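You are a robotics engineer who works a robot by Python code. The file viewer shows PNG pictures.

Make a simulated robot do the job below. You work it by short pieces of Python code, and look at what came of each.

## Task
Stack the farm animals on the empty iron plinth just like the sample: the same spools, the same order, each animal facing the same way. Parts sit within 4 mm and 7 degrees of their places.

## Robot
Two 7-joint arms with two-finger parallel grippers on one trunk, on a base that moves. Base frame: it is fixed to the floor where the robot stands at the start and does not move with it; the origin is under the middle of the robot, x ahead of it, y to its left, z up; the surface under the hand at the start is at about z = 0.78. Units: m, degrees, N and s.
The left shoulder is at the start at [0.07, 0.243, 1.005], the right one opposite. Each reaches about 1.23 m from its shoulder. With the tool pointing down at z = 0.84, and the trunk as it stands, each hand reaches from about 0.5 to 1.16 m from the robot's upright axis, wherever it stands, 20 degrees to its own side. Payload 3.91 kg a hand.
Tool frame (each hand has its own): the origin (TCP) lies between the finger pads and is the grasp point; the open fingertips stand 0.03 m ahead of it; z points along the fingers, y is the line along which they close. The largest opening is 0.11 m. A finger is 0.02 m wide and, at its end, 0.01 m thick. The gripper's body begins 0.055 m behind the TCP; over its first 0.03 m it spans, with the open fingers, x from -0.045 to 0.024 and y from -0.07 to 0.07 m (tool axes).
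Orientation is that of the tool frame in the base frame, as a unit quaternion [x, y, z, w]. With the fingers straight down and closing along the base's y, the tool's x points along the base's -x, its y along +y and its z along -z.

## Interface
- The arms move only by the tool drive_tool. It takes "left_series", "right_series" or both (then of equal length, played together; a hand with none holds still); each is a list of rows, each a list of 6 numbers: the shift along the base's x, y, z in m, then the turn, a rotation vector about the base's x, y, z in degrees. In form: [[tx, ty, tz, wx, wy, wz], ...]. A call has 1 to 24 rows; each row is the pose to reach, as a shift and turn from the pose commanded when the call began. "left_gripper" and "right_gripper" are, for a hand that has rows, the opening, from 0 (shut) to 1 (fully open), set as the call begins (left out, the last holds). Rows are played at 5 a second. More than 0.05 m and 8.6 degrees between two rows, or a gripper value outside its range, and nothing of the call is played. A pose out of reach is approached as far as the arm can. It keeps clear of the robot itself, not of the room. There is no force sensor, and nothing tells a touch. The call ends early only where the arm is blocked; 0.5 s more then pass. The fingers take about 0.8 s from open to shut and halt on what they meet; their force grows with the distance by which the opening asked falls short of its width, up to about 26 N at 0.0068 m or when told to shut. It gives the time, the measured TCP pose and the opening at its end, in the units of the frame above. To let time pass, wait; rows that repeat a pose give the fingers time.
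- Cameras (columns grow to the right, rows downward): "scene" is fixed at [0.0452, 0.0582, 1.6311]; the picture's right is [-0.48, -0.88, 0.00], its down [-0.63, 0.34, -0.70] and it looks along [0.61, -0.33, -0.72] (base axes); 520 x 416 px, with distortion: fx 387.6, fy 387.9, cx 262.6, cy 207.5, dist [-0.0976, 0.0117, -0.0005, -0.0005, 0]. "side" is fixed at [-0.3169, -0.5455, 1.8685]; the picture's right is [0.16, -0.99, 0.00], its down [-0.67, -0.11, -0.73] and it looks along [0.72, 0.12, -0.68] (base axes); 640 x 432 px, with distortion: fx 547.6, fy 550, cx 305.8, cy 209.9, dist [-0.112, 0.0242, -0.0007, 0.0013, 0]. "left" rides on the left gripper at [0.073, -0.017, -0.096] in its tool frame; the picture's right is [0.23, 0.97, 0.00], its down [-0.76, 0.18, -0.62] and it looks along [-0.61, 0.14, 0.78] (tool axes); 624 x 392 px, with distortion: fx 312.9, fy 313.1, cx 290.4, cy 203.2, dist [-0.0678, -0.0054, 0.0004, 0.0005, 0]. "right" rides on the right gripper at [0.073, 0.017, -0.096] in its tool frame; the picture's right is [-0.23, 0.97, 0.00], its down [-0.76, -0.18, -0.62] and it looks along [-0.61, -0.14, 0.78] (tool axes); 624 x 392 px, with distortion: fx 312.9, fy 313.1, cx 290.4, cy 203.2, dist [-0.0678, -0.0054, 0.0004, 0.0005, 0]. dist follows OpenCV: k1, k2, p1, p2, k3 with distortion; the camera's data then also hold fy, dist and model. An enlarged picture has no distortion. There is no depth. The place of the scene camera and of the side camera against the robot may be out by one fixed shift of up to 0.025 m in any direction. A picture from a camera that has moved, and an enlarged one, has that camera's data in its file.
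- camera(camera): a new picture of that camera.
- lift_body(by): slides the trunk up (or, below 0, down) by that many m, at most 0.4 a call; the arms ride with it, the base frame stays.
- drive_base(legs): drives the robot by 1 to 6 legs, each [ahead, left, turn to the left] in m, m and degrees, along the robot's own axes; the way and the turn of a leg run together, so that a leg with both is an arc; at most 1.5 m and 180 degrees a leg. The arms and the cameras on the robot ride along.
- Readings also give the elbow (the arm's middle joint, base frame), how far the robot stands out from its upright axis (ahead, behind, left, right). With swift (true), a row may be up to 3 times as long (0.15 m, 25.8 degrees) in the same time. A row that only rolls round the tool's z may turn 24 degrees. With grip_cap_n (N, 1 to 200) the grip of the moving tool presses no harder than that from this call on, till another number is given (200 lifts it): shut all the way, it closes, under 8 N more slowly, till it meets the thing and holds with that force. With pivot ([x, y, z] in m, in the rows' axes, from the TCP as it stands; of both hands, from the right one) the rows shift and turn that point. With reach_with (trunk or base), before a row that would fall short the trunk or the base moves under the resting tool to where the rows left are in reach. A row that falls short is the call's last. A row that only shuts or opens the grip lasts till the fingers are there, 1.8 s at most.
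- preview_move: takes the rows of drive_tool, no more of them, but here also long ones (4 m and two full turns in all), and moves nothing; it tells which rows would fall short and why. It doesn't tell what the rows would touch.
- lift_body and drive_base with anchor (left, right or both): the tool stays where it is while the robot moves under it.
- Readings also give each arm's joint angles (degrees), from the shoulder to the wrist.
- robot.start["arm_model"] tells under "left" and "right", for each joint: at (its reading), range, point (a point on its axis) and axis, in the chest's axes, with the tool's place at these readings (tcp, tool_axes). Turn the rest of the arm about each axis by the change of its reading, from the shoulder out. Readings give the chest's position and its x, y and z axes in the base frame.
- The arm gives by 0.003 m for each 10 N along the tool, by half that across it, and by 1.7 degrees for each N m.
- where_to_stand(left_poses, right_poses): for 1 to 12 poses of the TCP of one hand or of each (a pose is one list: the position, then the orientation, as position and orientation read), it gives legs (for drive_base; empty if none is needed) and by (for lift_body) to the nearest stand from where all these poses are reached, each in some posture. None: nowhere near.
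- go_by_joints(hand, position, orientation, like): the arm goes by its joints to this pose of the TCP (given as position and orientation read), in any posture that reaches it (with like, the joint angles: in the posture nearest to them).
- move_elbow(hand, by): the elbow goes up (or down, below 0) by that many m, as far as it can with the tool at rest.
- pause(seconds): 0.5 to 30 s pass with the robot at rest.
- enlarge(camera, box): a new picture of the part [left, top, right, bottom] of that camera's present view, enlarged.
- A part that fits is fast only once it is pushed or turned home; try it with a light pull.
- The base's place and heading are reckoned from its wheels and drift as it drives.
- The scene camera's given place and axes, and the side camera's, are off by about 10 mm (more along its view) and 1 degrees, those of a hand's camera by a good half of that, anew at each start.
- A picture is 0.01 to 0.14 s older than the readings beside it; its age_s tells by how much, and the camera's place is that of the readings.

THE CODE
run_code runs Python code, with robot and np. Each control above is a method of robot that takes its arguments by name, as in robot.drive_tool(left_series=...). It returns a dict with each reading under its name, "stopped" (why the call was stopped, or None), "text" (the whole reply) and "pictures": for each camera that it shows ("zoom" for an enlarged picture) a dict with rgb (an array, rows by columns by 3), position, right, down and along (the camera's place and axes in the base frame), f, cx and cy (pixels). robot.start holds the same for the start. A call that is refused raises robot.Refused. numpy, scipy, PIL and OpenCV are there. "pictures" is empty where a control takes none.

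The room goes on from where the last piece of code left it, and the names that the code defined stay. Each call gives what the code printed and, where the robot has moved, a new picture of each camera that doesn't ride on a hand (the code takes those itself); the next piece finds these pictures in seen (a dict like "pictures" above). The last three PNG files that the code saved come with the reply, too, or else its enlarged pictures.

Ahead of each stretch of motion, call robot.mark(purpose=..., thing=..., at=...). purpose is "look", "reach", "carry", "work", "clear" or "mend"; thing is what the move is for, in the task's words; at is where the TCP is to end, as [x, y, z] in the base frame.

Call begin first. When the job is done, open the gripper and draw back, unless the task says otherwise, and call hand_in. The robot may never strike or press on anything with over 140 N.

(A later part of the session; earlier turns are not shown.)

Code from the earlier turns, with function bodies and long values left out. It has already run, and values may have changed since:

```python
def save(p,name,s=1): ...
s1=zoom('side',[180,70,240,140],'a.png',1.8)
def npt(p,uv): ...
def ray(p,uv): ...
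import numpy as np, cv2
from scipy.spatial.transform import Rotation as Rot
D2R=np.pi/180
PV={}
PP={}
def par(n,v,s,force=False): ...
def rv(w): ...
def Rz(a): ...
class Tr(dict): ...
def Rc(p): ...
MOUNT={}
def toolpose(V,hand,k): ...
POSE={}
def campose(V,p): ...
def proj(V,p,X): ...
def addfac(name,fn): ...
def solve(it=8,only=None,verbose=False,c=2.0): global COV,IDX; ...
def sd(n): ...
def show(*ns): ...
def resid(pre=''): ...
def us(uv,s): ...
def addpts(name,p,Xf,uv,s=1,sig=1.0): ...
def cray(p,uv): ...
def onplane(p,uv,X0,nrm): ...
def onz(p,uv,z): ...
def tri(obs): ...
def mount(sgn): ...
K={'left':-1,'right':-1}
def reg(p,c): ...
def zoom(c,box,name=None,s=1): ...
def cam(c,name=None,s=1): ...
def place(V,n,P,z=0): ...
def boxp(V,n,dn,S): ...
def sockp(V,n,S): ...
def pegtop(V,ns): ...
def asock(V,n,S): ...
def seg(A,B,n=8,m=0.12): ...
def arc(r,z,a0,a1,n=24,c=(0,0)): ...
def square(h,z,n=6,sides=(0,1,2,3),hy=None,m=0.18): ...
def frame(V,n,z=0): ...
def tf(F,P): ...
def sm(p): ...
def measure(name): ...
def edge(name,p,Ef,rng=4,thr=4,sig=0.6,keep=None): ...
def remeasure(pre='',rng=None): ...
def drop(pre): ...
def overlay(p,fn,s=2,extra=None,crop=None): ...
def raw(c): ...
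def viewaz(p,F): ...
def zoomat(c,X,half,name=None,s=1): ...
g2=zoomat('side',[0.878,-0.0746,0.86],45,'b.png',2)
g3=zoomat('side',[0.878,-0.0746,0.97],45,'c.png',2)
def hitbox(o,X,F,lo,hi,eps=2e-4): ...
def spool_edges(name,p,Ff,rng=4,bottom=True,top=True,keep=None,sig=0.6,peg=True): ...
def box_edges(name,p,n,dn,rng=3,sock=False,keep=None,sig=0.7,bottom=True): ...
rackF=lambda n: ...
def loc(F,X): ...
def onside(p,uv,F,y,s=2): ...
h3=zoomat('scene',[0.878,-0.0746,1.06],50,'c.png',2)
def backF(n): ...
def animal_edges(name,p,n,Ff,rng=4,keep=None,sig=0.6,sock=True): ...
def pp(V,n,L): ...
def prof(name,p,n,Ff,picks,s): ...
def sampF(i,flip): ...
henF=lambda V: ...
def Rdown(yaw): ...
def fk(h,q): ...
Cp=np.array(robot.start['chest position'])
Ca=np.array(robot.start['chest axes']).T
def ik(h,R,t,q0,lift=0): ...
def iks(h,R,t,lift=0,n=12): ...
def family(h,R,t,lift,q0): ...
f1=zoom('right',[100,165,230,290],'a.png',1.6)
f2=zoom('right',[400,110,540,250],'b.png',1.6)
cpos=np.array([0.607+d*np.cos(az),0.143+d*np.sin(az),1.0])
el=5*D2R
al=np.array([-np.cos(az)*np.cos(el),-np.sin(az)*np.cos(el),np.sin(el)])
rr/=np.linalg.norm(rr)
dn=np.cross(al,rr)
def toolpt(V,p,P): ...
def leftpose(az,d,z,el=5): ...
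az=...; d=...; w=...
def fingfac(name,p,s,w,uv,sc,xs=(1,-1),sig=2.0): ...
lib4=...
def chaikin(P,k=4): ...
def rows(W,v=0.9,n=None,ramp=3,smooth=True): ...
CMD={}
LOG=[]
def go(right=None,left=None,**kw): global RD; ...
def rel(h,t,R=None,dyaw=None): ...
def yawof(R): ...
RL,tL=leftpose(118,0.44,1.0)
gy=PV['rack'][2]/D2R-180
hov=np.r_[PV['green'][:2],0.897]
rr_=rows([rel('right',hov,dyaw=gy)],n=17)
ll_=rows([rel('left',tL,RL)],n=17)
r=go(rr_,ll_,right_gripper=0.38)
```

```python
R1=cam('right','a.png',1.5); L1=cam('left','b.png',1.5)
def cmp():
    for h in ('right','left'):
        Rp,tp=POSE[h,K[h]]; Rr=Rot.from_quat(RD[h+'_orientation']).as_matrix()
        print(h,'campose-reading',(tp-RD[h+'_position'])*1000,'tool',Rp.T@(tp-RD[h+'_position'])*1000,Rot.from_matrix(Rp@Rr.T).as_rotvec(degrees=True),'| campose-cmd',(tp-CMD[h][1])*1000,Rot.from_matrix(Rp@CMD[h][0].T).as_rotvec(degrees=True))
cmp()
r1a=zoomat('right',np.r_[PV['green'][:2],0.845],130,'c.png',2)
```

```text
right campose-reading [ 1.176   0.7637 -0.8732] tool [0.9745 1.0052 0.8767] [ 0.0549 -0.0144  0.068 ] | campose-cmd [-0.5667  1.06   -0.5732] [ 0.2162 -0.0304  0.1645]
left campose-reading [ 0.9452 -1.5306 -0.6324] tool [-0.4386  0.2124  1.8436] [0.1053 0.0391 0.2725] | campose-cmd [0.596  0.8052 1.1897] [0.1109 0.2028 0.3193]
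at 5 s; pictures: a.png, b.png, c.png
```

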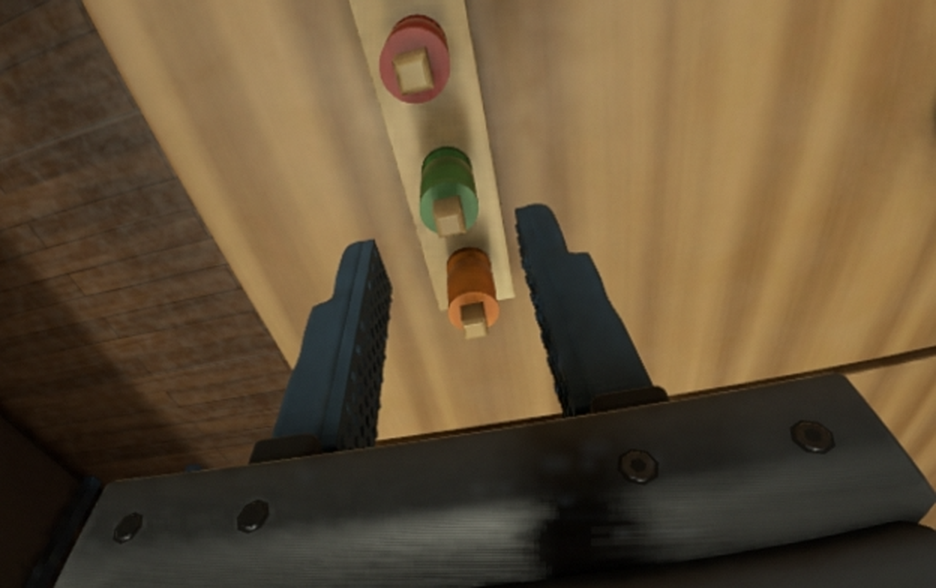

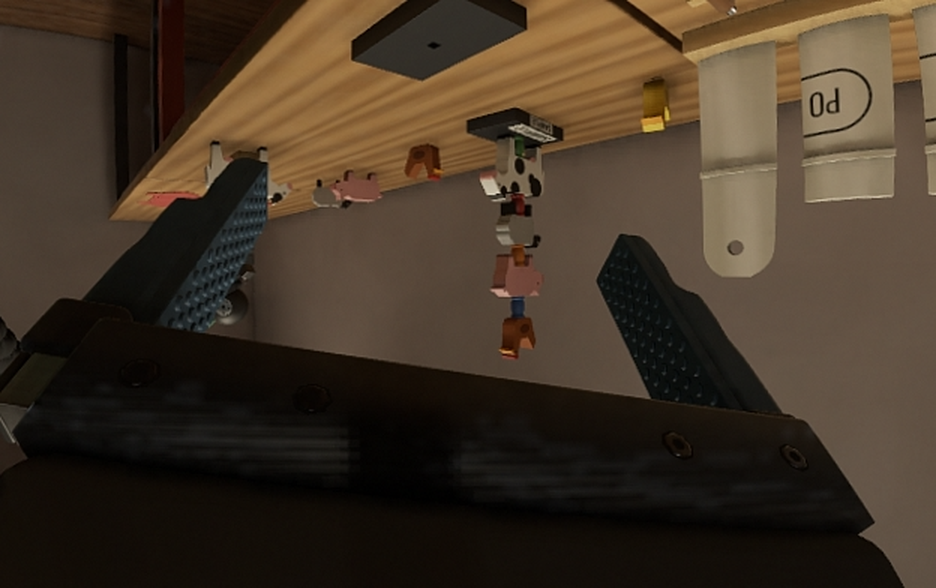

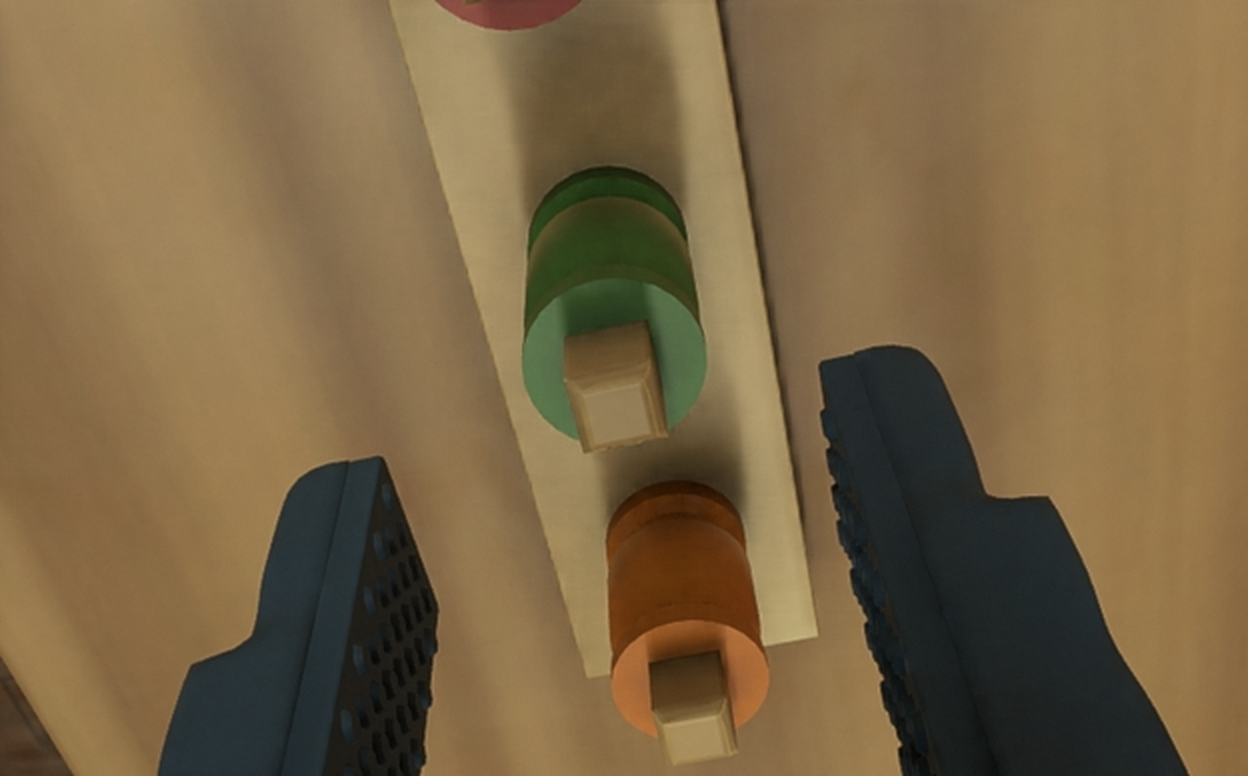

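```python
NS=np.array([7e-4]*3+[0.12*D2R]*3)
for n in PV:
    if n.startswith('n_'): PP[n]=(PP[n][0],NS.copy())
_reg=reg
def reg(p,c):
    _reg(p,c)
    if c in MOUNT: n='n_%s%d'%(c,p['k']); PP[n]=(PP[n][0],NS.copy())
    return p
fingfac('f3',r1a,-1,0.0418,[[384,456],[440,608]],2); fingfac('f4',r1a,1,0.0418,[[819,362]],2,xs=(1,))
addpts('rk_r1a',r1a,lambda V:boxp(V,'rack','rackd',[[-1,1,1],[-1,-1,1]]),[[586,679],[818,636]],2)
addpts('pg_r1a',r1a,lambda V:pegtop(V,['green','orange']),[[620,418],[698,744]],2,3)
solve()
r1b=zoomat('right',np.r_[PV['red'][:2],0.83],70)
for nm,p,ns in (('r1a',r1a,['green','orange']),('r1b',r1b,['red'])):
    for n in ns: spool_edges('r1_%s_%s'%(n,nm),p,rackF(n),rng=6)
solve(); remeasure('r1_',3); solve(); resid('r1');resid('f3');resid('f4')
show('c_right','n_right0','n_right1','fing','green','zt','spd','pld')
print('green in tool',loc(toolpose(PV,'right',1),frame(PV,'green',PV['rackd'][2]+PV['spd'][1])[1])*1000, PV['green'][2]/D2R, yawof(toolpose(PV,'right',1)[0]))
l1a=zoomat('left',[0.608,0.141,0.80],70,'a.png',2)
l1b=zoomat('left',[0.878,-0.075,0.86],62,'b.png',2)
l1c=zoomat('left',[0.878,-0.075,1.07],62,'c.png',2)
```

```text
rk_r1a 4 med 0.57 max 0.9
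pg_r1a 4 med 0.40 max 0.5
r1_green_r1a 63 med 0.36 max 5.3
r1_orange_r1a 63 med 0.28 max 5.4
r1_red_r1b 66 med 0.71 max 10.7
f3 4 med 0.12 max 0.3
f4 2 med 0.21 max 0.2
c_right [ 3.65 -4.21  1.97  1.79  2.25  7.21] +- [0.44 0.35 0.91 1.52 2.17 2.12]
n_right0 [ 0.2  -0.56  0.38 -0.68  0.75  0.13] +- [0.58 0.53 0.56 1.48 1.5  1.44]
n_right1 [ 0.49  0.08 -0.28  0.97 -0.71 -0.63] +- [0.55 0.57 0.56 1.49 1.51 1.45]
fing [ 9.66 30.04  0.47] +- [0.16 0.67 0.25]
green [ 476.6  -604.3  1367.69] +- [0.53 0.65 7.87]
zt [778.93] +- [1.57]
spd [10.96 35.83  4.95 12.22  1.97] +- [0.05 0.17 0.02 0.2  0.19]
pld [149.71  89.71  19.27] +- [0.68 0.41 0.14]
green in tool [[-2.3663  0.053  62.1491]] 78.36289233922498 -101.17965825453697
at 5 s; pictures: a.png, b.png, c.png
```

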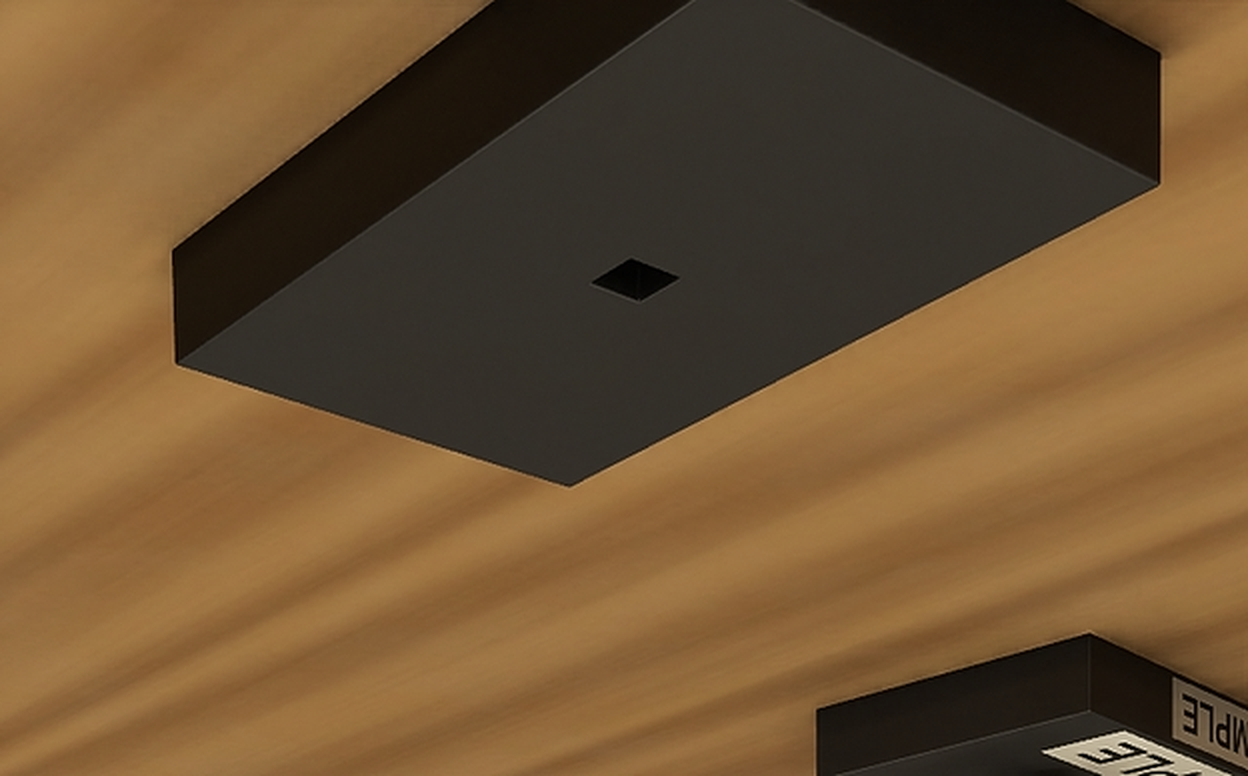

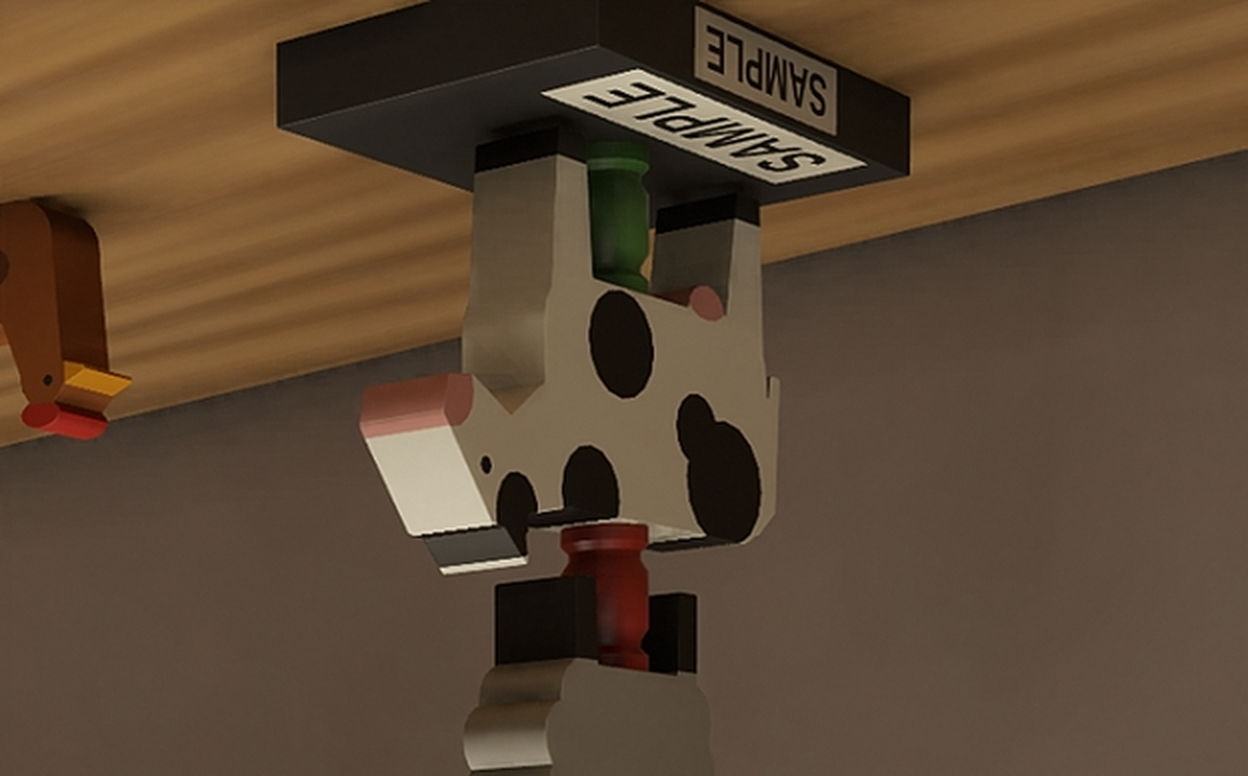

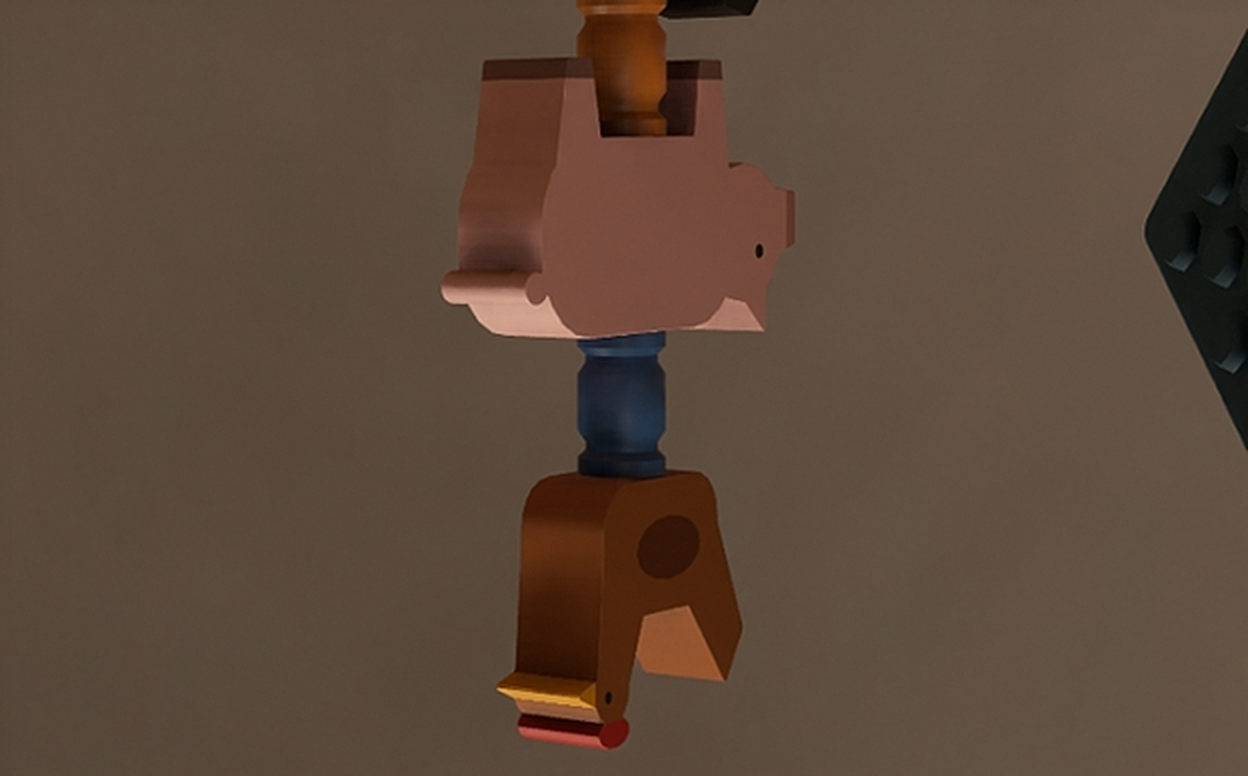

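```python
addpts('pl_l1a',l1a,lambda V:np.r_[boxp(V,'pl','pld',[[-1,1,1],[-1,-1,1],[1,-1,1],[-1,1,0],[1,-1,0]]),sockp(V,'pl',[[-1,1],[-1,-1],[1,-1],[1,1]])],[[176,363],[570,487],[1160,184],[172,250],[1161,53],[591,282],[639,302],[680,278],[632,258]],2)
addpts('spl_l1b',l1b,lambda V:boxp(V,'spl','pld',[[1,-1,1],[1,1,1],[1,1,0],[-1,-1,1],[-1,-1,0]]),[[599,45],[277,127],[277,43],[910,175],[910,96]],2)
for i in range(4): par('so%d'%i,[0,0],0.001)
def sampF(i,flip): 
    def f(V):
        R,t=frame(V,'spl',V['pld'][2]+V['sz'][i]); return R@Rz(np.pi*flip),t+R[:,:2]@V['so%d'%i]
    return f
prof('hen_s1',s1,'hen',sampF(3,0),[('tt',-1,(528,68)),('tt',1,(609,91)),('tip',1,(637,123)),('sr',1,(572,208)),('sf',1,(520,250)),('eye',1,(466,214)),('bk',-1,(349,219)),('bk',1,(435,248)),('w',1,(557,288))],1.8)
prof('hen_h3',h3,'hen',sampF(3,0),[('tt',-1,(425,45)),('tt',1,(527,41)),('sr',1,(535,165)),('bk',-1,(407,223)),('bk',1,(513,219)),('w',1,(546,243))],2)
prof('hen_l1c',l1c,'hen',sampF(3,0),[('eye',-1,(608,697)),('w',-1,(668,547)),('sf',-1,(644,616)),('sr',-1,(688,605)),('tt',-1,(726,681)),('tip',-1,(742,628)),('bk',-1,(581,695)),('bk',1,(497,686))],2)
prof('cow_g2',g2,'cow',sampF(0,0),[('hfo',1,(606,758)),('hfi',1,(644,728)),('hri',1,(838,535)),('hro',1,(875,503)),('eye',1,(470,558)),('bf',1,(638,622)),('br',1,(816,455))],2)
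prof('cow_l1b',l1b,'cow',sampF(0,0),[('eye',-1,(486,464)),('hfo',-1,(558,153)),('hfi',-1,(586,163)),('hri',-1,(736,218)),('hro',-1,(760,226)),('bf',-1,(594,278)),('br',-1,(725,315)),('hfo',1,(474,172))],2)
prof('pig_g3',g3,'pig',sampF(2,1),[('hro',-1,(546,477)),('hri',-1,(580,447)),('br',-1,(582,374)),('bf',-1,(715,265)),('hfi',-1,(730,318)),('hfo',-1,(764,290)),('eye',-1,(796,52)),('hro',1,(444,443)),('fro',-1,(548,492))],2)
prof('pig_l1c',l1c,'pig',sampF(2,1),[('hro',1,(564,77)),('hri',1,(594,76)),('br',1,(601,136)),('bf',1,(693,135)),('hfi',1,(697,79)),('hfo',1,(723,79)),('eye',1,(759,251)),('hro',-1,(482,80))],2)
solve(10,c=1e3); solve()
par('rb',0.011,0.0005)
def sil_edges(name,p,Ff,z0=0.013,z1=0.023,sides=(1,-1),rng=4,keep=None):
    az,d=viewaz(p,Ff(PV)); b=np.arccos(0.011/np.hypot(d[0],d[1]))
    def Ef(V):
        r=V['rb'][0]; return tf(Ff(V),np.concatenate([seg([r*np.cos(az+s*b),r*np.sin(az+s*b),z0],[r*np.cos(az+s*b),r*np.sin(az+s*b),z1],8,0) for s in sides]))
    edge(name,p,Ef,rng,keep=keep)
def below(Ff):
    def f(V): R,t=Ff(V); return R,t-R[:,2]*V['spd'][1]
    return f
for nm,p in (('l1c',l1c),('s1',s1),('h3',h3)): sil_edges('sb_'+nm,p,below(sampF(3,0)),0.012,0.02)
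for nm,p in (('s1',s1),('h3',h3),('g3',g3)): spool_edges('sbb_'+nm,p,below(sampF(3,0)),top=False)
box_edges('ple_l1a',l1a,'pl','pld',sock=True)
solve(); remeasure('sb',3); remeasure('ple'); solve()
resid('l1');resid('sb')
show('so0','so2','so3','rb','sz','pld','spd','sock','zt','pl','hen_tt','hen_sr','hen_sf','hen_eye','hen_w','c_left','c_right','n_right0','n_right1','n_left0','n_left1')
print('green in tool',loc(toolpose(PV,'right',1),frame(PV,'green',PV['rackd'][2]+PV['spd'][1])[1])*1000, PV['green'][2]/D2R, PV['pl'][2]/D2R, yawof(toolpose(PV,'right',1)[0]))
overlay(l1c,'a.png',1.5); overlay(r1b,'b.png',1.5)
```

```text
pl_l1a 18 med 0.29 max 0.8
spl_l1b 10 med 0.29 max 0.9
hen_l1c 16 med 0.20 max 0.8
cow_l1b 16 med 0.29 max 1.0
pig_l1c 16 med 0.39 max 0.9
sb_l1c 16 med 0.06 max 0.2
ple_l1a 85 med 0.10 max 0.3
sb_l1c 16 med 0.06 max 0.2
sb_s1 16 med 0.20 max 0.6
sb_h3 16 med 0.08 max 0.2
sbb_s1 16 med 0.13 max 0.4
sbb_h3 16 med 0.27 max 0.5
sbb_g3 16 med 0.50 max 0.6
so0 [ 0.36 -0.16] +- [0.31 0.2 ]
so2 [0.39 0.  ] +- [0.38 0.2 ]
so3 [0.   0.01] +- [0.26 0.17]
rb [10.8] +- [0.04]
sz [ 92.7  172.25 256.2  292.46] +- [0.35 0.67 0.48 0.42]
pld [149.37  89.52  19.37] +- [0.22 0.14 0.08]
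spd [10.95 35.77  4.95 12.2   1.97] +- [0.02 0.06 0.01 0.19 0.19]
sock [10.58] +- [0.03]
zt [779.53] +- [0.87]
pl [ 609.23  140.53 1368.91] +- [0.79 0.94 1.36]
hen_tt [-30.97  55.55] +- [0.23 0.2 ]
hen_sr [-12.64  33.77] +- [0.25 0.23]
hen_sf [ 8.35 33.78] +- [0.25 0.22]
hen_eye [25.01 51.8 ] +- [0.26 0.26]
hen_w [-2.99 17.93] +- [0.26 0.24]
c_left [-1.74 -2.63 -5.48  0.61 -1.3  15.3 ] +- [0.92 1.32 1.37 1.99 2.55 1.65]
c_right [ 3.65 -4.03  1.85  1.67  0.98  8.53] +- [0.43 0.29 0.9  1.51 1.63 1.51]
n_right0 [ 0.13 -0.6   0.41 -0.79  0.76  0.52] +- [0.55 0.52 0.51 1.47 1.5  1.37]
n_right1 [ 0.5  -0.11 -0.41  0.84 -0.74 -0.26] +- [0.54 0.55 0.48 1.48 1.5  1.38]
n_left0 [-0.25  0.13 -0.36  0.16 -0.91 -0.36] +- [0.67 0.65 0.62 1.93 1.9  1.63]
n_left1 [ 0.19 -0.21  0.2  -0.53  1.17  0.81] +- [0.67 0.66 0.63 1.88 1.86 1.61]
green in tool [[-2.2566  0.0678 61.8263]] 78.2334777060194 78.43257008957265 -101.20069464926392
at 5 s; pictures: a.png, b.png
```

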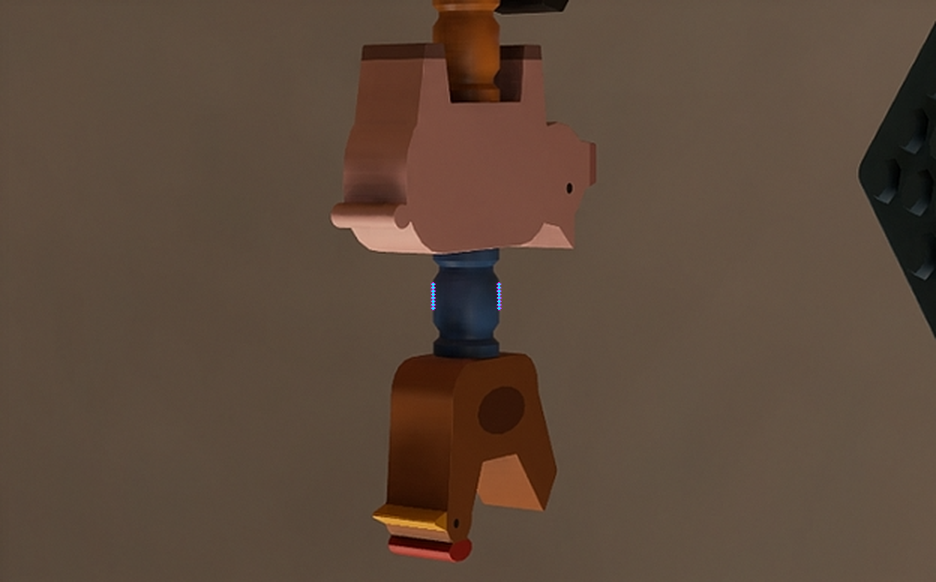

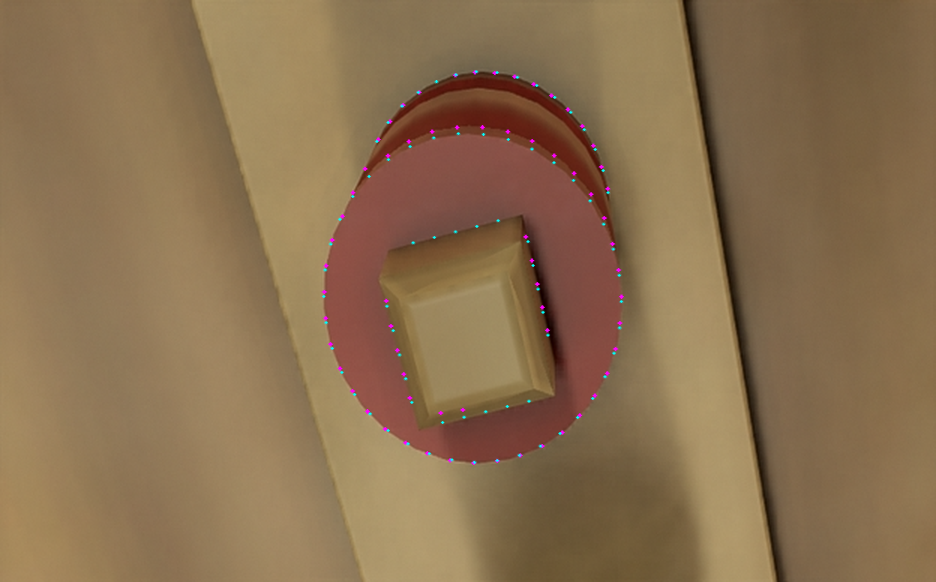

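```python
def here(): 
    cam('right'); return toolpose(PV,'right',K['right'])
def delta(Rg,tg,F=None):
    """row that takes the tool from its fitted pose to the goal"""
    R,t=F if F else here()
    return np.r_[np.array(tg)-t,Rot.from_matrix(Rg@R.T).as_rotvec(degrees=True)]
top=frame(PV,'green',PV['rackd'][2]+PV['spd'][1])[1]
d=delta(Rdown(PV['rack'][2]/D2R-180),top+[0,0,0.001]); print(d)
go(rows([d*[1,1,0.4,1,1,1],d],n=5))
go([[0]*6],right_gripper=0.0)
R2=cam('right','a.png',1.5); cmp()
r2a=zoomat('right',top+[0,0,-0.008],95,'b.png',2)
```

```text
[-0.0004 -0.002  -0.0608 -0.1841 -0.025  -0.3118]
stopped None | t 5.9 | R [0.4751, -0.6053, 0.8361] [0.773, 0.634, 0.0, -0.002] w 0.0417 
  cmd [ 0.477  -0.6057  0.8362] elbow [0.0246, -0.7491, 1.1935] q [22.6, 113.4, -34.9, 125.6, -77.6, 69.4, -56.8]
stopped None | t 7.1 | R [0.4747, -0.6051, 0.8366] [0.776, 0.631, 0.0, 0.0] w 0.0209 
  cmd [ 0.477  -0.6057  0.8362] elbow [0.0238, -0.7482, 1.1983] q [22.6, 113.5, -35.0, 125.7, -77.7, 69.2, -56.4]
right campose-reading [0.2305 0.9279 0.4284] tool [ 0.9557  0.0378 -0.4276] [ 0.035  -0.0548  0.0585] | campose-cmd [-2.1128  1.5524  0.8614] [ 0.2192 -0.0303 -0.0169]
left campose-reading [ 0.5452 -1.4306 -0.6324] tool [-0.3565 -0.1196  1.6132] [0.1053 0.0391 0.2725] | campose-cmd [0.596  0.8052 1.1897] [0.1109 0.2028 0.3193]
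at 7 s; pictures: scene, side, a.png, b.png
```

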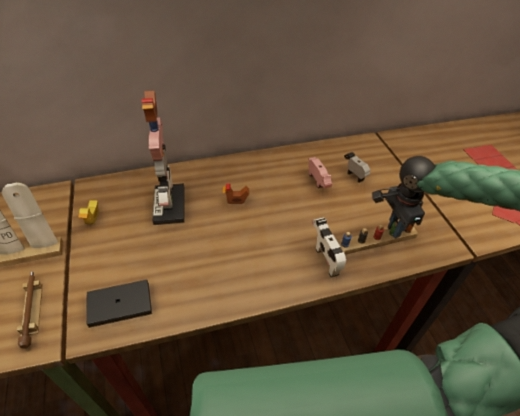

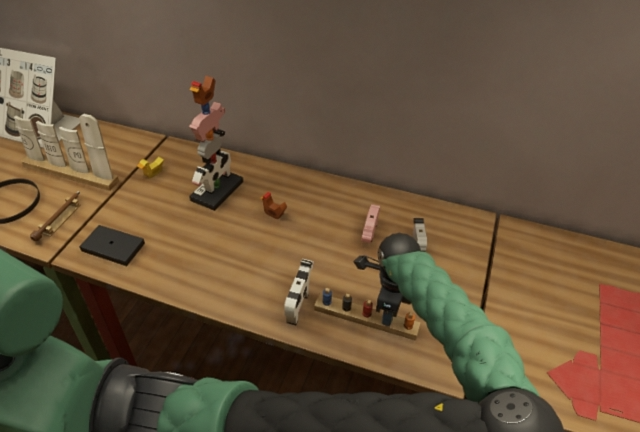

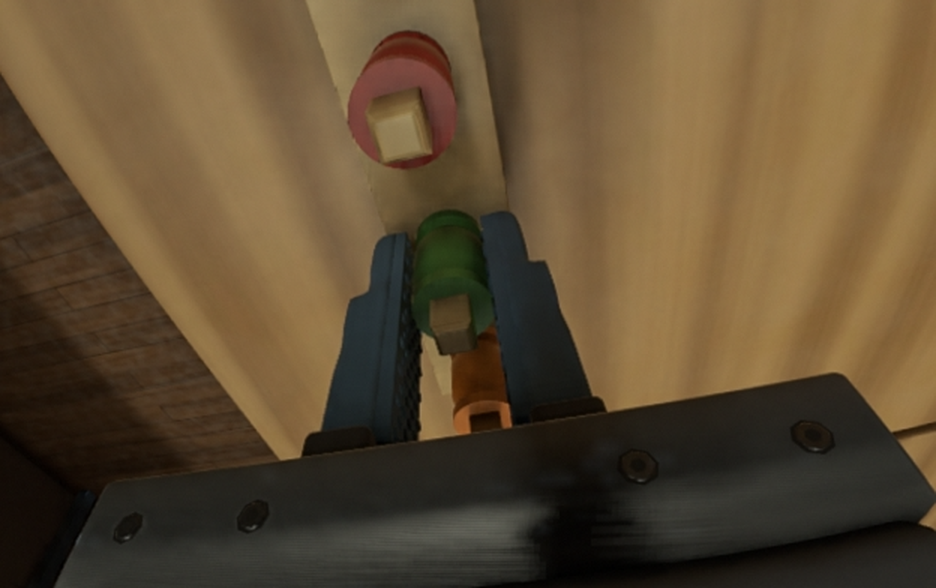

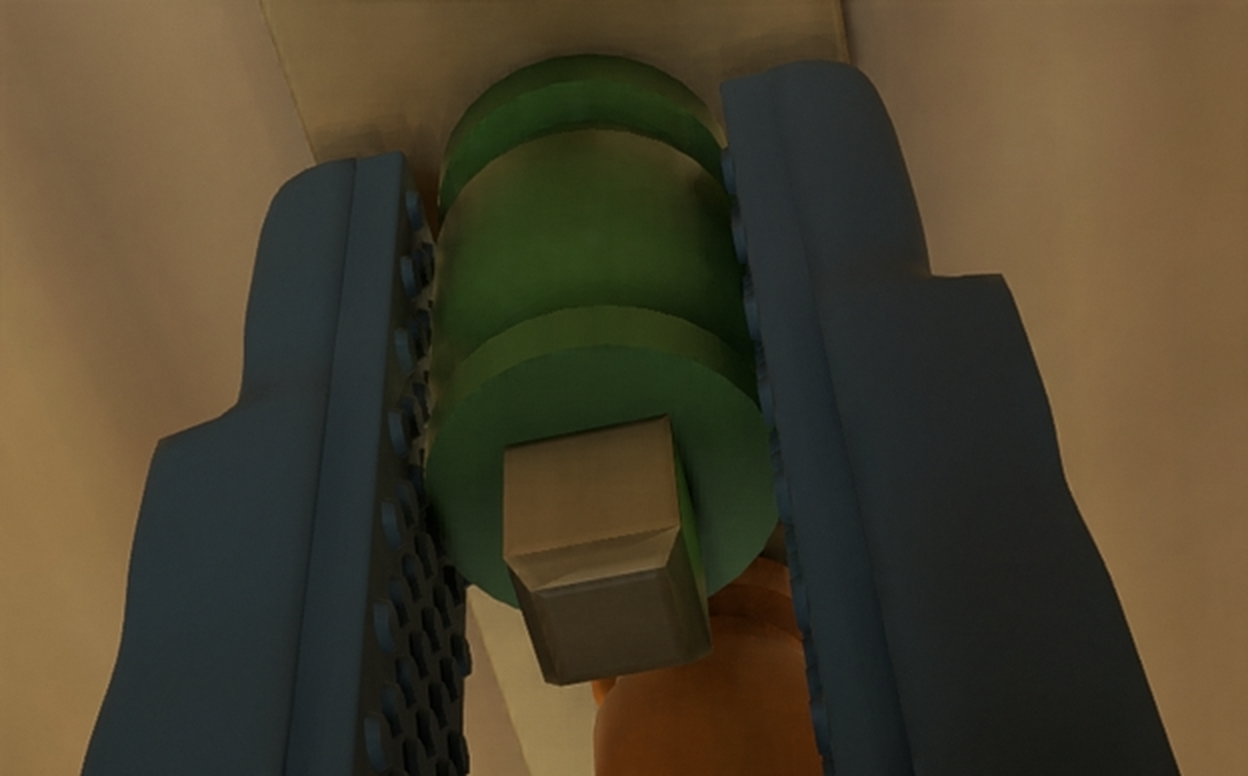

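```python
FL=np.diag([1.,-1,-1])
def handF(n,p):
    def f(V):
        R,t=toolpose(V,'right',p['k']); h=V['h_'+n]
        return R@HB[n]@rv(h[3:]),t+R@h[:3]
    return f
HB={}
def fingerkeep(p,w,m=0.0012):
    def kp(X,u):
        F=toolpose(PV,'right',p['k']); o=campose(PV,p)[1]; k=np.ones(len(X),bool)
        for s in (1,-1):
            y0,y1=sorted([s*(w/2-m),s*(w/2+0.012)]); k&=~hitbox(o,X,F,[-0.011,y0,-0.06],[0.011,y1,0.031],eps=0)
            y0,y1=sorted([s*(w/2),s*(w/2+0.018)]); k&=~hitbox(o,X,F,[-0.011,y0,-0.06],[0.011,y1,0.012],eps=0)
        k&=~hitbox(o,X,F,[-0.045,-0.08,-0.12],[0.027,0.08,-0.052],eps=0)
        return k
    return kp
HB['green']=FL; par('h_green',[0,0,0.037,0,0,0],[0.003]*3+[2*D2R]*3)
r2b=zoomat('right',np.r_[PV['red'][:2],0.828],85)
spool_edges('r2_red',r2b,rackF('red'),rng=12,sig=1.5)
spool_edges('hg_r2a',r2a,handF('green',r2a),rng=12,keep=fingerkeep(r2a,0.021),sig=1.0)
fingfac('f5',r2a,-1,0.0209,[[403,151]],2,xs=(1,)); fingfac('f6',r2a,1,0.0209,[[721,84]],2,xs=(1,))
solve()
for r_ in (6,3): remeasure('r2_',r_);remeasure('hg_',r_);solve()
resid('r2');resid('f5');resid('f6');show('h_green','n_right0','n_right1','n_right2','c_right','fing')
RDS={0:robot.start,1:LOG[0][1],2:LOG[2][1]}
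for k in RDS:
    R,t=toolpose(PV,'right',k); Rr=Rot.from_quat(RDS[k]['right_orientation']).as_matrix()
    print(k,'fit-reading',(t-RDS[k]['right_position'])*1000,Rot.from_matrix(R@Rr.T).as_rotvec(degrees=True),'fit-campose',(t-POSE['right',k][1])*1000,Rot.from_matrix(R@POSE['right',k][0].T).as_rotvec(degrees=True))
Fh=handF('green',r2a)(PV); print('held vs rack',(Fh[1]-rackF('green')(PV)[1])*1000,Rot.from_matrix(Fh[0]@rackF('green')(PV)[0].T).as_rotvec(degrees=True))
overlay(r2a,'a.png',1.5);overlay(r2b,'b.png',1.5)
```

```text
rk_r2 6 med 0.19 max 1.3
r2_red 68 med 0.18 max 1.2
hg_r2a 44 med 0.54 max 1.9
f5 2 med 0.29 max 0.5
f6 2 med 0.43 max 0.7
h_green [ 0.63  0.   35.37  1.66 -0.82  2.84] +- [ 0.35  0.15  0.78  2.59  3.05 13.3 ]
n_right0 [ 0.16 -0.39  0.3  -0.99  1.02  0.53] +- [0.49 0.44 0.45 1.3  1.31 1.36]
n_right1 [ 0.48 -0.48 -0.52  0.71 -0.54 -0.28] +- [0.42 0.43 0.4  1.34 1.34 1.37]
n_right2 [-0.15  0.46  0.27  0.18 -0.5   0.15] +- [0.42 0.43 0.41 1.54 1.5  2.06]
c_right [ 3.89 -3.94  1.69  1.37  0.65  8.74] +- [0.35 0.25 0.8  1.31 1.48 1.44]
fing [ 9.67 30.09  0.67] +- [0.15 0.65 0.17]
0 fit-reading [ 1.6335  0.6467 -1.3215] [ 0.2058  0.0313 -0.0008] fit-campose [-0.1628 -0.3951 -0.3003] [ 0.0563  0.0586 -0.0302]
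1 fit-reading [ 0.7993  1.3276 -0.3492] [0.0324 0.0313 0.0842] fit-campose [-0.3767  0.564   0.524 ] [-0.0225  0.0456  0.0162]
2 fit-reading [0.6553 0.6864 0.1562] [ 0.0091 -0.0387  0.0499] fit-campose [ 0.4248 -0.2416 -0.2722] [-0.0259  0.0161 -0.0086]
held vs rack [-0.6716  0.1     1.8459] [0.0746 0.0449 0.2194]
at 7 s; pictures: a.png, b.png
```

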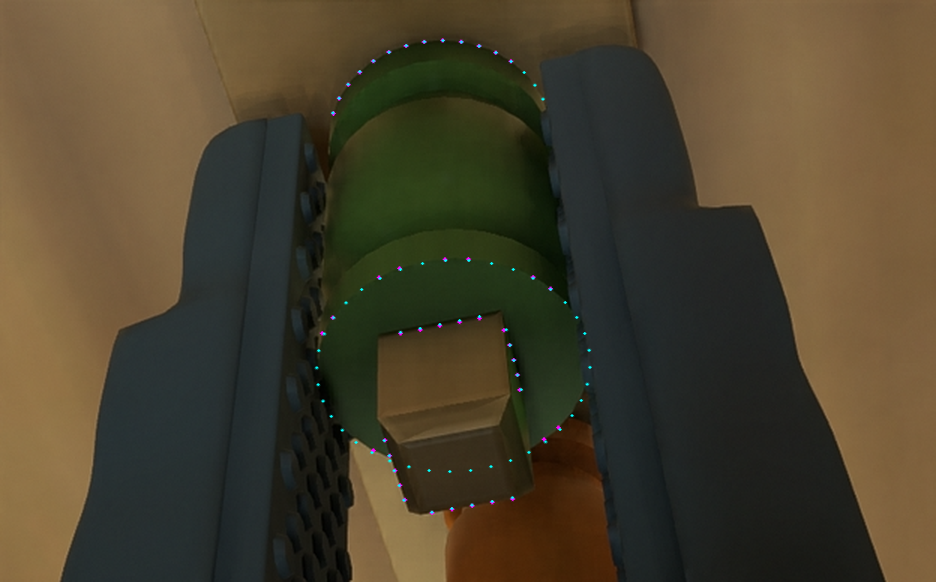

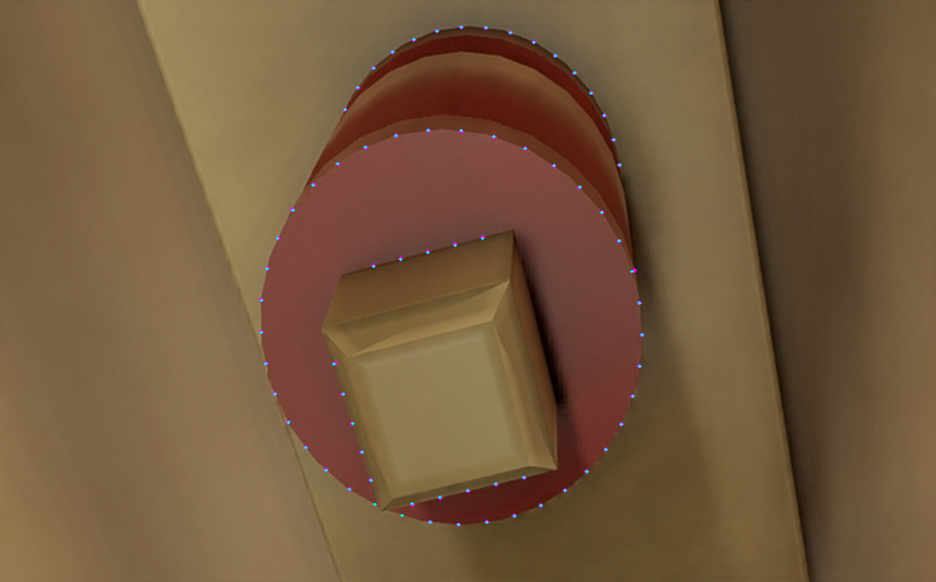

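```python
def tie(name,Fa,Fb,s):
    s=np.array(s,float)
    def f(V):
        A=Fa(V);B=Fb(V); M=A[0]@B[0].T
        return np.r_[A[1]-B[1],0.5*np.array([M[2,1]-M[1,2],M[0,2]-M[2,0],M[1,0]-M[0,1]])]/s
    addfac('!'+name,f)
tie('tg',handF('green',r2a),rackF('green'),[5e-4,5e-4,3e-4,0.01,0.01,0.02]); solve(); show('h_green')
PLY=PV['pl'][2]/D2R-180
pz=PV['zt'][0]+PV['pld'][2]
robot.mark(purpose='carry',thing='green spool',at=[float(PV['pl'][0]),float(PV['pl'][1]),float(pz+0.037)])
t0=CMD['right'][1].copy()
W=[rel('right',t0+[0,0,0.02]),rel('right',t0+[0,0,0.06]),rel('right',[0.49,-0.53,0.975]),rel('right',[0.575,-0.10,0.975])]
A=np.r_[[[0,0,0.004,0,0,0],[0,0,0.012,0,0,0]],rows([np.array(w)-[0,0,0.012,0,0,0] for w in W])+[0,0,0.012,0,0,0]]
print(len(A)); print(robot.preview_move(right_series=A.tolist())['text'])
r=go(A)
if r['right_elbow'][2]>1.12 and not r['stopped']:
    go(rows([rel('right',[0.605,0.11,0.96]),rel('right',[PV['pl'][0],PV['pl'][1],0.888],Rdown(PLY))]))
```

```text
h_green [ 0.3  -0.04 36.11 -0.41 -7.26  2.88] +- [ 0.34  0.14  0.77  2.49  2.75 11.37]
17
every row is in reach
stopped None | t 11.0 | R [0.5752, -0.0982, 0.9752] [0.776, 0.631, 0.0, 0.0] w 0.0209 
  cmd [ 0.575 -0.1    0.975] elbow [0.3959, -0.5481, 1.3102] q [-44.8, 142.0, 59.2, 125.5, -61.1, 71.6, -5.1]
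stopped None | t 13.4 | R [0.5878, -0.0155, 0.9687] [0.776, 0.631, 0.0, 0.001] w 0.0209 
  cmd [0.6093 0.1407 0.888 ] elbow [0.5034, -0.5122, 1.1889] q [-66.0, 146.2, 82.4, 121.0, -70.2, 85.0, 6.6]
clock: 13.4
left_position: [0.4561, 0.4272, 1.0107]
left_orientation: [0.536, 0.7, -0.194, 0.43]
left_grip_width: 0.11
left_joint angles: [88.2, 108.9, -72.4, 136.3, 136.0, -54.2, -54.8]
left_elbow: [-0.0703, 0.7658, 1.0215]
right_position: [0.5878, -0.0155, 0.9687]
right_orientation: [0.776, 0.631, 0.0, 0.001]
right_grip_width: 0.0209
right_joint angles: [-66.0, 146.2, 82.4, 121.0, -70.2, 85.0, 6.6]
right_elbow: [0.5034, -0.5122, 1.1889]
right hand out of reach, approached as far as the arm can: row 4 (row 4: joint 1, 2 at its end (1 is at the shoulder); short by 0.035 m and 0.0 degrees)
right joints allow a turn about the tool's z of: [160.0, -170.0]
trunk travel left (down, up): [-0.45, 0.49]
robot x, y, heading: [-0.0033, 0.0013, -0.1]
stands out: [0.646, 0.27, 0.854, 0.591]
chest position: [0.0064, 0.0027, 1.0057]
chest axes: [[1.0, 0.0, -0.0058], [0.0, 1.0, -0.003], [0.0058, 0.003, 1.0]]
at 13 s; pictures: scene, side
```

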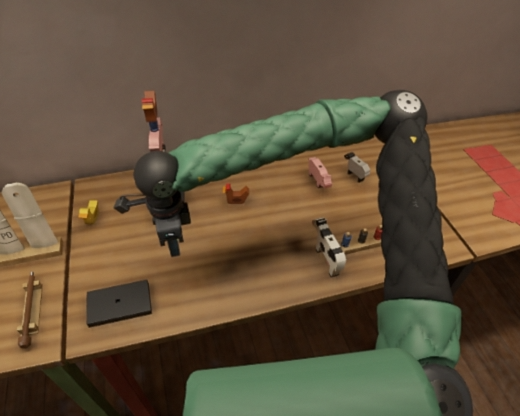

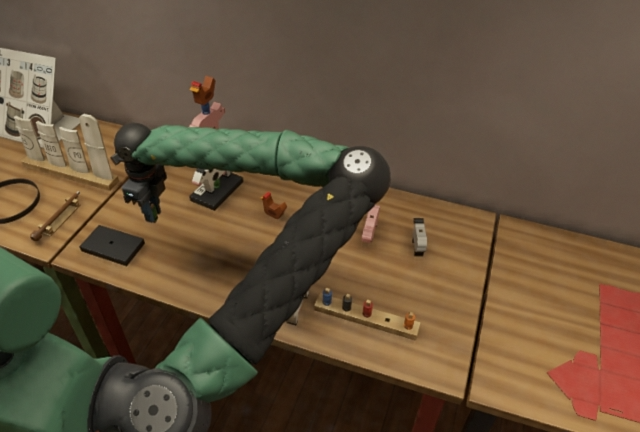

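```python
print(RD['text'])
CMD['right']=(CMD['right'][0],np.array(RD['right_position']))
CMD['left']=CMD['left']
goal=np.array([PV['pl'][0],PV['pl'][1],0.90])
print(robot.preview_move(right_series=[rel('right',goal).tolist()])['text'])
qn=np.array(RD['right_joint angles'])
for ez,m,q in family('right',Rdown(PLY),goal,0,[[84,16,-81,110,-93,99,14]]): print(round(ez,2),round(m),np.round(q))
qg=[q for ez,m,q in family('right',Rdown(PLY),goal,0,[[84,16,-81,110,-93,99,14]]) if abs(ez-1.2)<0.01][0]
for s in np.linspace(0,1,11):
    R,t,pts=fk('right',qn+(qg-qn)*s); print(round(s,1),Ca@t+Cp,'z',(Ca@R)[:,2],'elbow',Ca@pts[3]+Cp)
print(robot.where_to_stand(right_poses=[list(goal)+[0.776,0.631,0,0]])['text'])
```

```text
clock: 13.4
left_position: [0.4561, 0.4272, 1.0107]
left_orientation: [0.536, 0.7, -0.194, 0.43]
left_grip_width: 0.11
left_joint angles: [88.2, 108.9, -72.4, 136.3, 136.0, -54.2, -54.8]
left_elbow: [-0.0703, 0.7658, 1.0215]
right_position: [0.5878, -0.0155, 0.9687]
right_orientation: [0.776, 0.631, 0.0, 0.001]
right_grip_width: 0.0209
right_joint angles: [-66.0, 146.2, 82.4, 121.0, -70.2, 85.0, 6.6]
right_elbow: [0.5034, -0.5122, 1.1889]
right hand out of reach, approached as far as the arm can: row 4 (row 4: joint 1, 2 at its end (1 is at the shoulder); short by 0.035 m and 0.0 degrees)
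right joints allow a turn about the tool's z of: [160.0, -170.0]
trunk travel left (down, up): [-0.45, 0.49]
robot x, y, heading: [-0.0033, 0.0013, -0.1]
stands out: [0.646, 0.27, 0.854, 0.591]
chest position: [0.0064, 0.0027, 1.0057]
chest axes: [[1.0, 0.0, -0.0058], [0.0, 1.0, -0.003], [0.0058, 0.003, 1.0]]
right hand would fall short: row 1 (row 1: joint 1, 2 at its end (1 is at the shoulder); short by 0.17 m and 0.0 degrees; another posture of the arm reaches the last pose; with reach_with the robot looks for a place from which the rows are in reach)
0.9 2 [ 77.  12. -67. 109. -96. 113.  14.]
0.95 9 [ 83.  14. -73. 109. -92. 106.  15.]
1.0 15 [ 89.  16. -79. 109. -88. 100.  15.]
1.05 21 [ 95.  16. -85. 109. -84.  94.  14.]
1.1 27 [100.  16. -92. 109. -80.  88.  14.]
1.15 33 [106.  16. -98. 109. -76.  82.  12.]
1.2 35 [ 112.   15. -104.  109.  -72.   76.   11.]
1.25 35 [ 119.   13. -111.  109.  -66.   70.    8.]
1.3 30 [ 125.   10. -117.  109.  -60.   63.    4.]
1.35 22 [ 132.    6. -125.  109.  -52.   56.   -1.]
1.4 14 [ 140.   -0. -133.  109.  -39.   48.  -10.]
0.0 [ 0.5804 -0.0185  0.9717] z [ 0.006   0.0012 -1.    ] elbow [ 0.5011 -0.5121  1.1916]
0.1 [ 0.6372 -0.1955  1.0173] z [ 0.1009 -0.0805 -0.9917] elbow [ 0.374  -0.6143  1.2554]
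0.2 [ 0.6352 -0.3668  1.0471] z [ 0.1454 -0.047  -0.9883] elbow [ 0.2401 -0.6975  1.2444]
0.3 [ 0.6064 -0.4902  1.0271] z [ 0.1806  0.0932 -0.9792] elbow [ 0.1394 -0.7549  1.1659]
0.4 [ 0.5953 -0.5346  0.9646] z [ 0.2058  0.2993 -0.9317] elbow [ 0.1027 -0.7813  1.0478]
0.5 [ 0.6219 -0.489   0.8995] z [ 0.1847  0.5093 -0.8406] elbow [ 0.1411 -0.7742  0.9312]
0.6 [ 0.6674 -0.3664  0.8705] z [ 0.0884  0.6563 -0.7494] elbow [ 0.2419 -0.7341  0.8568]
0.7 [ 0.6931 -0.2003  0.884 ] z [-0.059   0.6868 -0.7245] elbow [ 0.3724 -0.6646  0.8516]
0.8 [ 0.6759 -0.0347  0.9113] z [-0.1758  0.5755 -0.7987] elbow [ 0.4916 -0.5717  0.9209]
0.9 [0.6329 0.0881 0.9176] z [-0.1683  0.3323 -0.9281] elbow [ 0.5629 -0.4628  1.0479]
1.0 [0.6093 0.1407 0.9   ] z [-0.  0. -1.] elbow [ 0.5648 -0.3455  1.2   ]
legs: []
by: 0.0
at 13 s; pictures: scene, side
```

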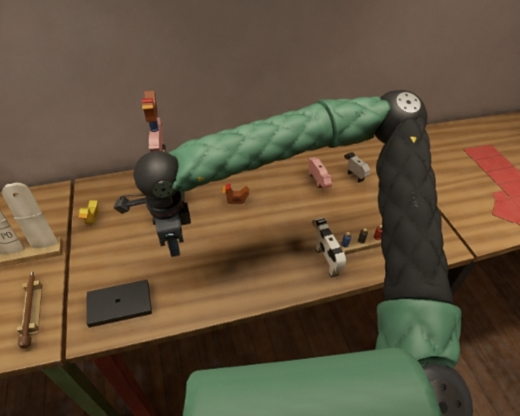

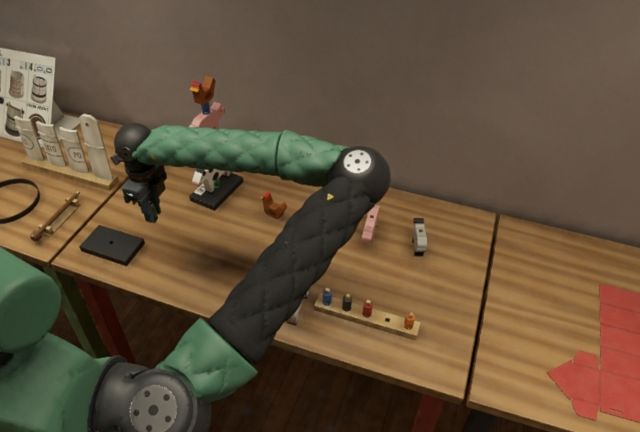

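```python
A=rows([rel('right',[0.55,-0.25,0.98]),rel('right',[0.455,-0.53,0.98])])
print(len(A),robot.preview_move(right_series=A.tolist())['text'])
robot.mark(purpose='mend',thing='green spool',at=[0.455,-0.53,0.98])
r=go(A)
r=robot.lift_body(by=0.15,anchor='both'); RD=r; print(r['text'])
```

```text
14 every row is in reach
stopped None | t 17.2 | R [0.4524, -0.5308, 0.9792] [0.776, 0.631, 0.0, -0.001] w 0.0209 
  cmd [ 0.455 -0.53   0.98 ] elbow [0.0649, -0.7825, 0.9763] q [-40.4, 83.8, 65.9, 130.3, -76.8, 112.2, -40.5]
clock: 20.1
left_position: [0.4563, 0.4262, 1.01]
left_orientation: [0.535, 0.701, -0.193, 0.43]
left_grip_width: 0.11
left_joint angles: [83.1, 109.8, -90.4, 137.3, 131.0, -41.6, -69.9]
left_elbow: [-0.0766, 0.7638, 1.1734]
right_position: [0.4522, -0.5305, 0.9787]
right_orientation: [0.776, 0.631, 0.0, 0.0]
right_grip_width: 0.0209
right_joint angles: [-48.2, 78.0, 54.9, 133.9, -91.6, 99.8, -44.0]
right_elbow: [0.0228, -0.7797, 1.0885]
trunk travel left (down, up): [-0.6, 0.34]
robot x, y, heading: [-0.0033, 0.0013, -0.1]
stands out: [0.529, 0.27, 0.844, 0.866]
chest position: [0.003, 0.0, 1.1564]
chest axes: [[1.0, 0.0, -0.0028], [0.0, 1.0, 0.0], [0.0028, 0.0, 1.0]]
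at 20 s; pictures: scene, side
```

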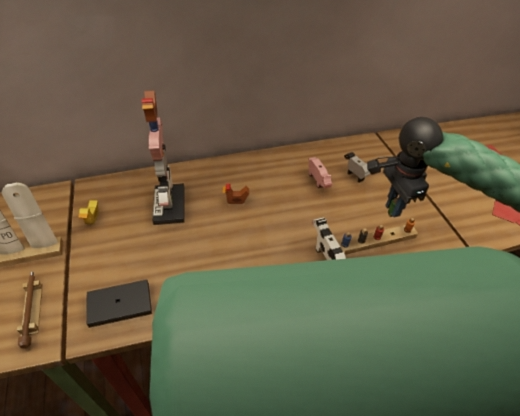

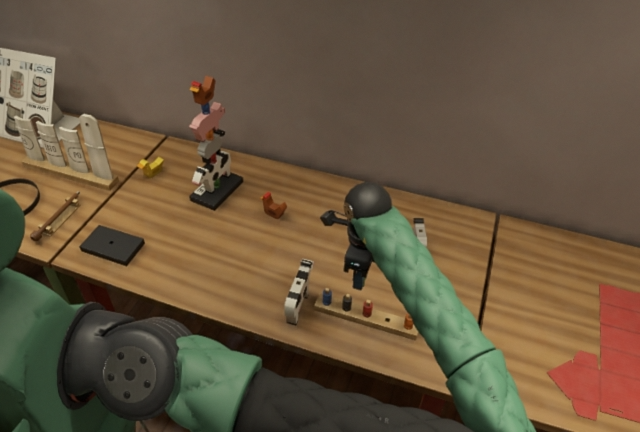

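```python
CMD['right']=(CMD['right'][0],np.array([0.454,-0.5305,0.979]))
goal=[PV['pl'][0],PV['pl'][1],0.90]
for nm,W in (('straight',[[0.52,-0.30,0.975],[0.605,0.11,0.96],goal]),('fwd',[[0.62,-0.52,0.975],[0.66,-0.25,0.97],[0.61,0.11,0.96],goal]),('fwd low',[[0.64,-0.54,0.93],[0.68,-0.25,0.93],[0.61,0.11,0.93],goal])):
    A=rows([rel('right',w) for w in W]); print(nm,len(A))
    print(robot.preview_move(right_series=A[-24:].tolist())['text'][:300])
```

```text
straight 18
right hand would fall short: row 13, 14, 15, 16, 17, 18 (row 13: joint 1, 2 at its end (1 is at the shoulder); short by 0.034 m and 0.0 degrees; another posture of the arm reaches the last pose; with reach_with the robot looks for a place from which the rows are in reach)
fwd 21
right hand would fall short: row 15, 16, 17, 18, 19, 20, 21 (row 15: joint 1, 2 at its end (1 is at the shoulder); short by 0.006 m and 0.0 degrees; another posture of the arm reaches the last pose; with reach_with the robot looks for a place from which the rows are in reach)
fwd low 21
right hand would fall short: row 15, 16, 17, 18, 19, 20, 21 (row 15: joint 1, 2 at its end (1 is at the shoulder); short by 0.004 m and 0.0 degrees; another posture of the arm reaches the last pose; with reach_with the robot looks for a place from which the rows are in reach)
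at 20 s; pictures: scene, side
```

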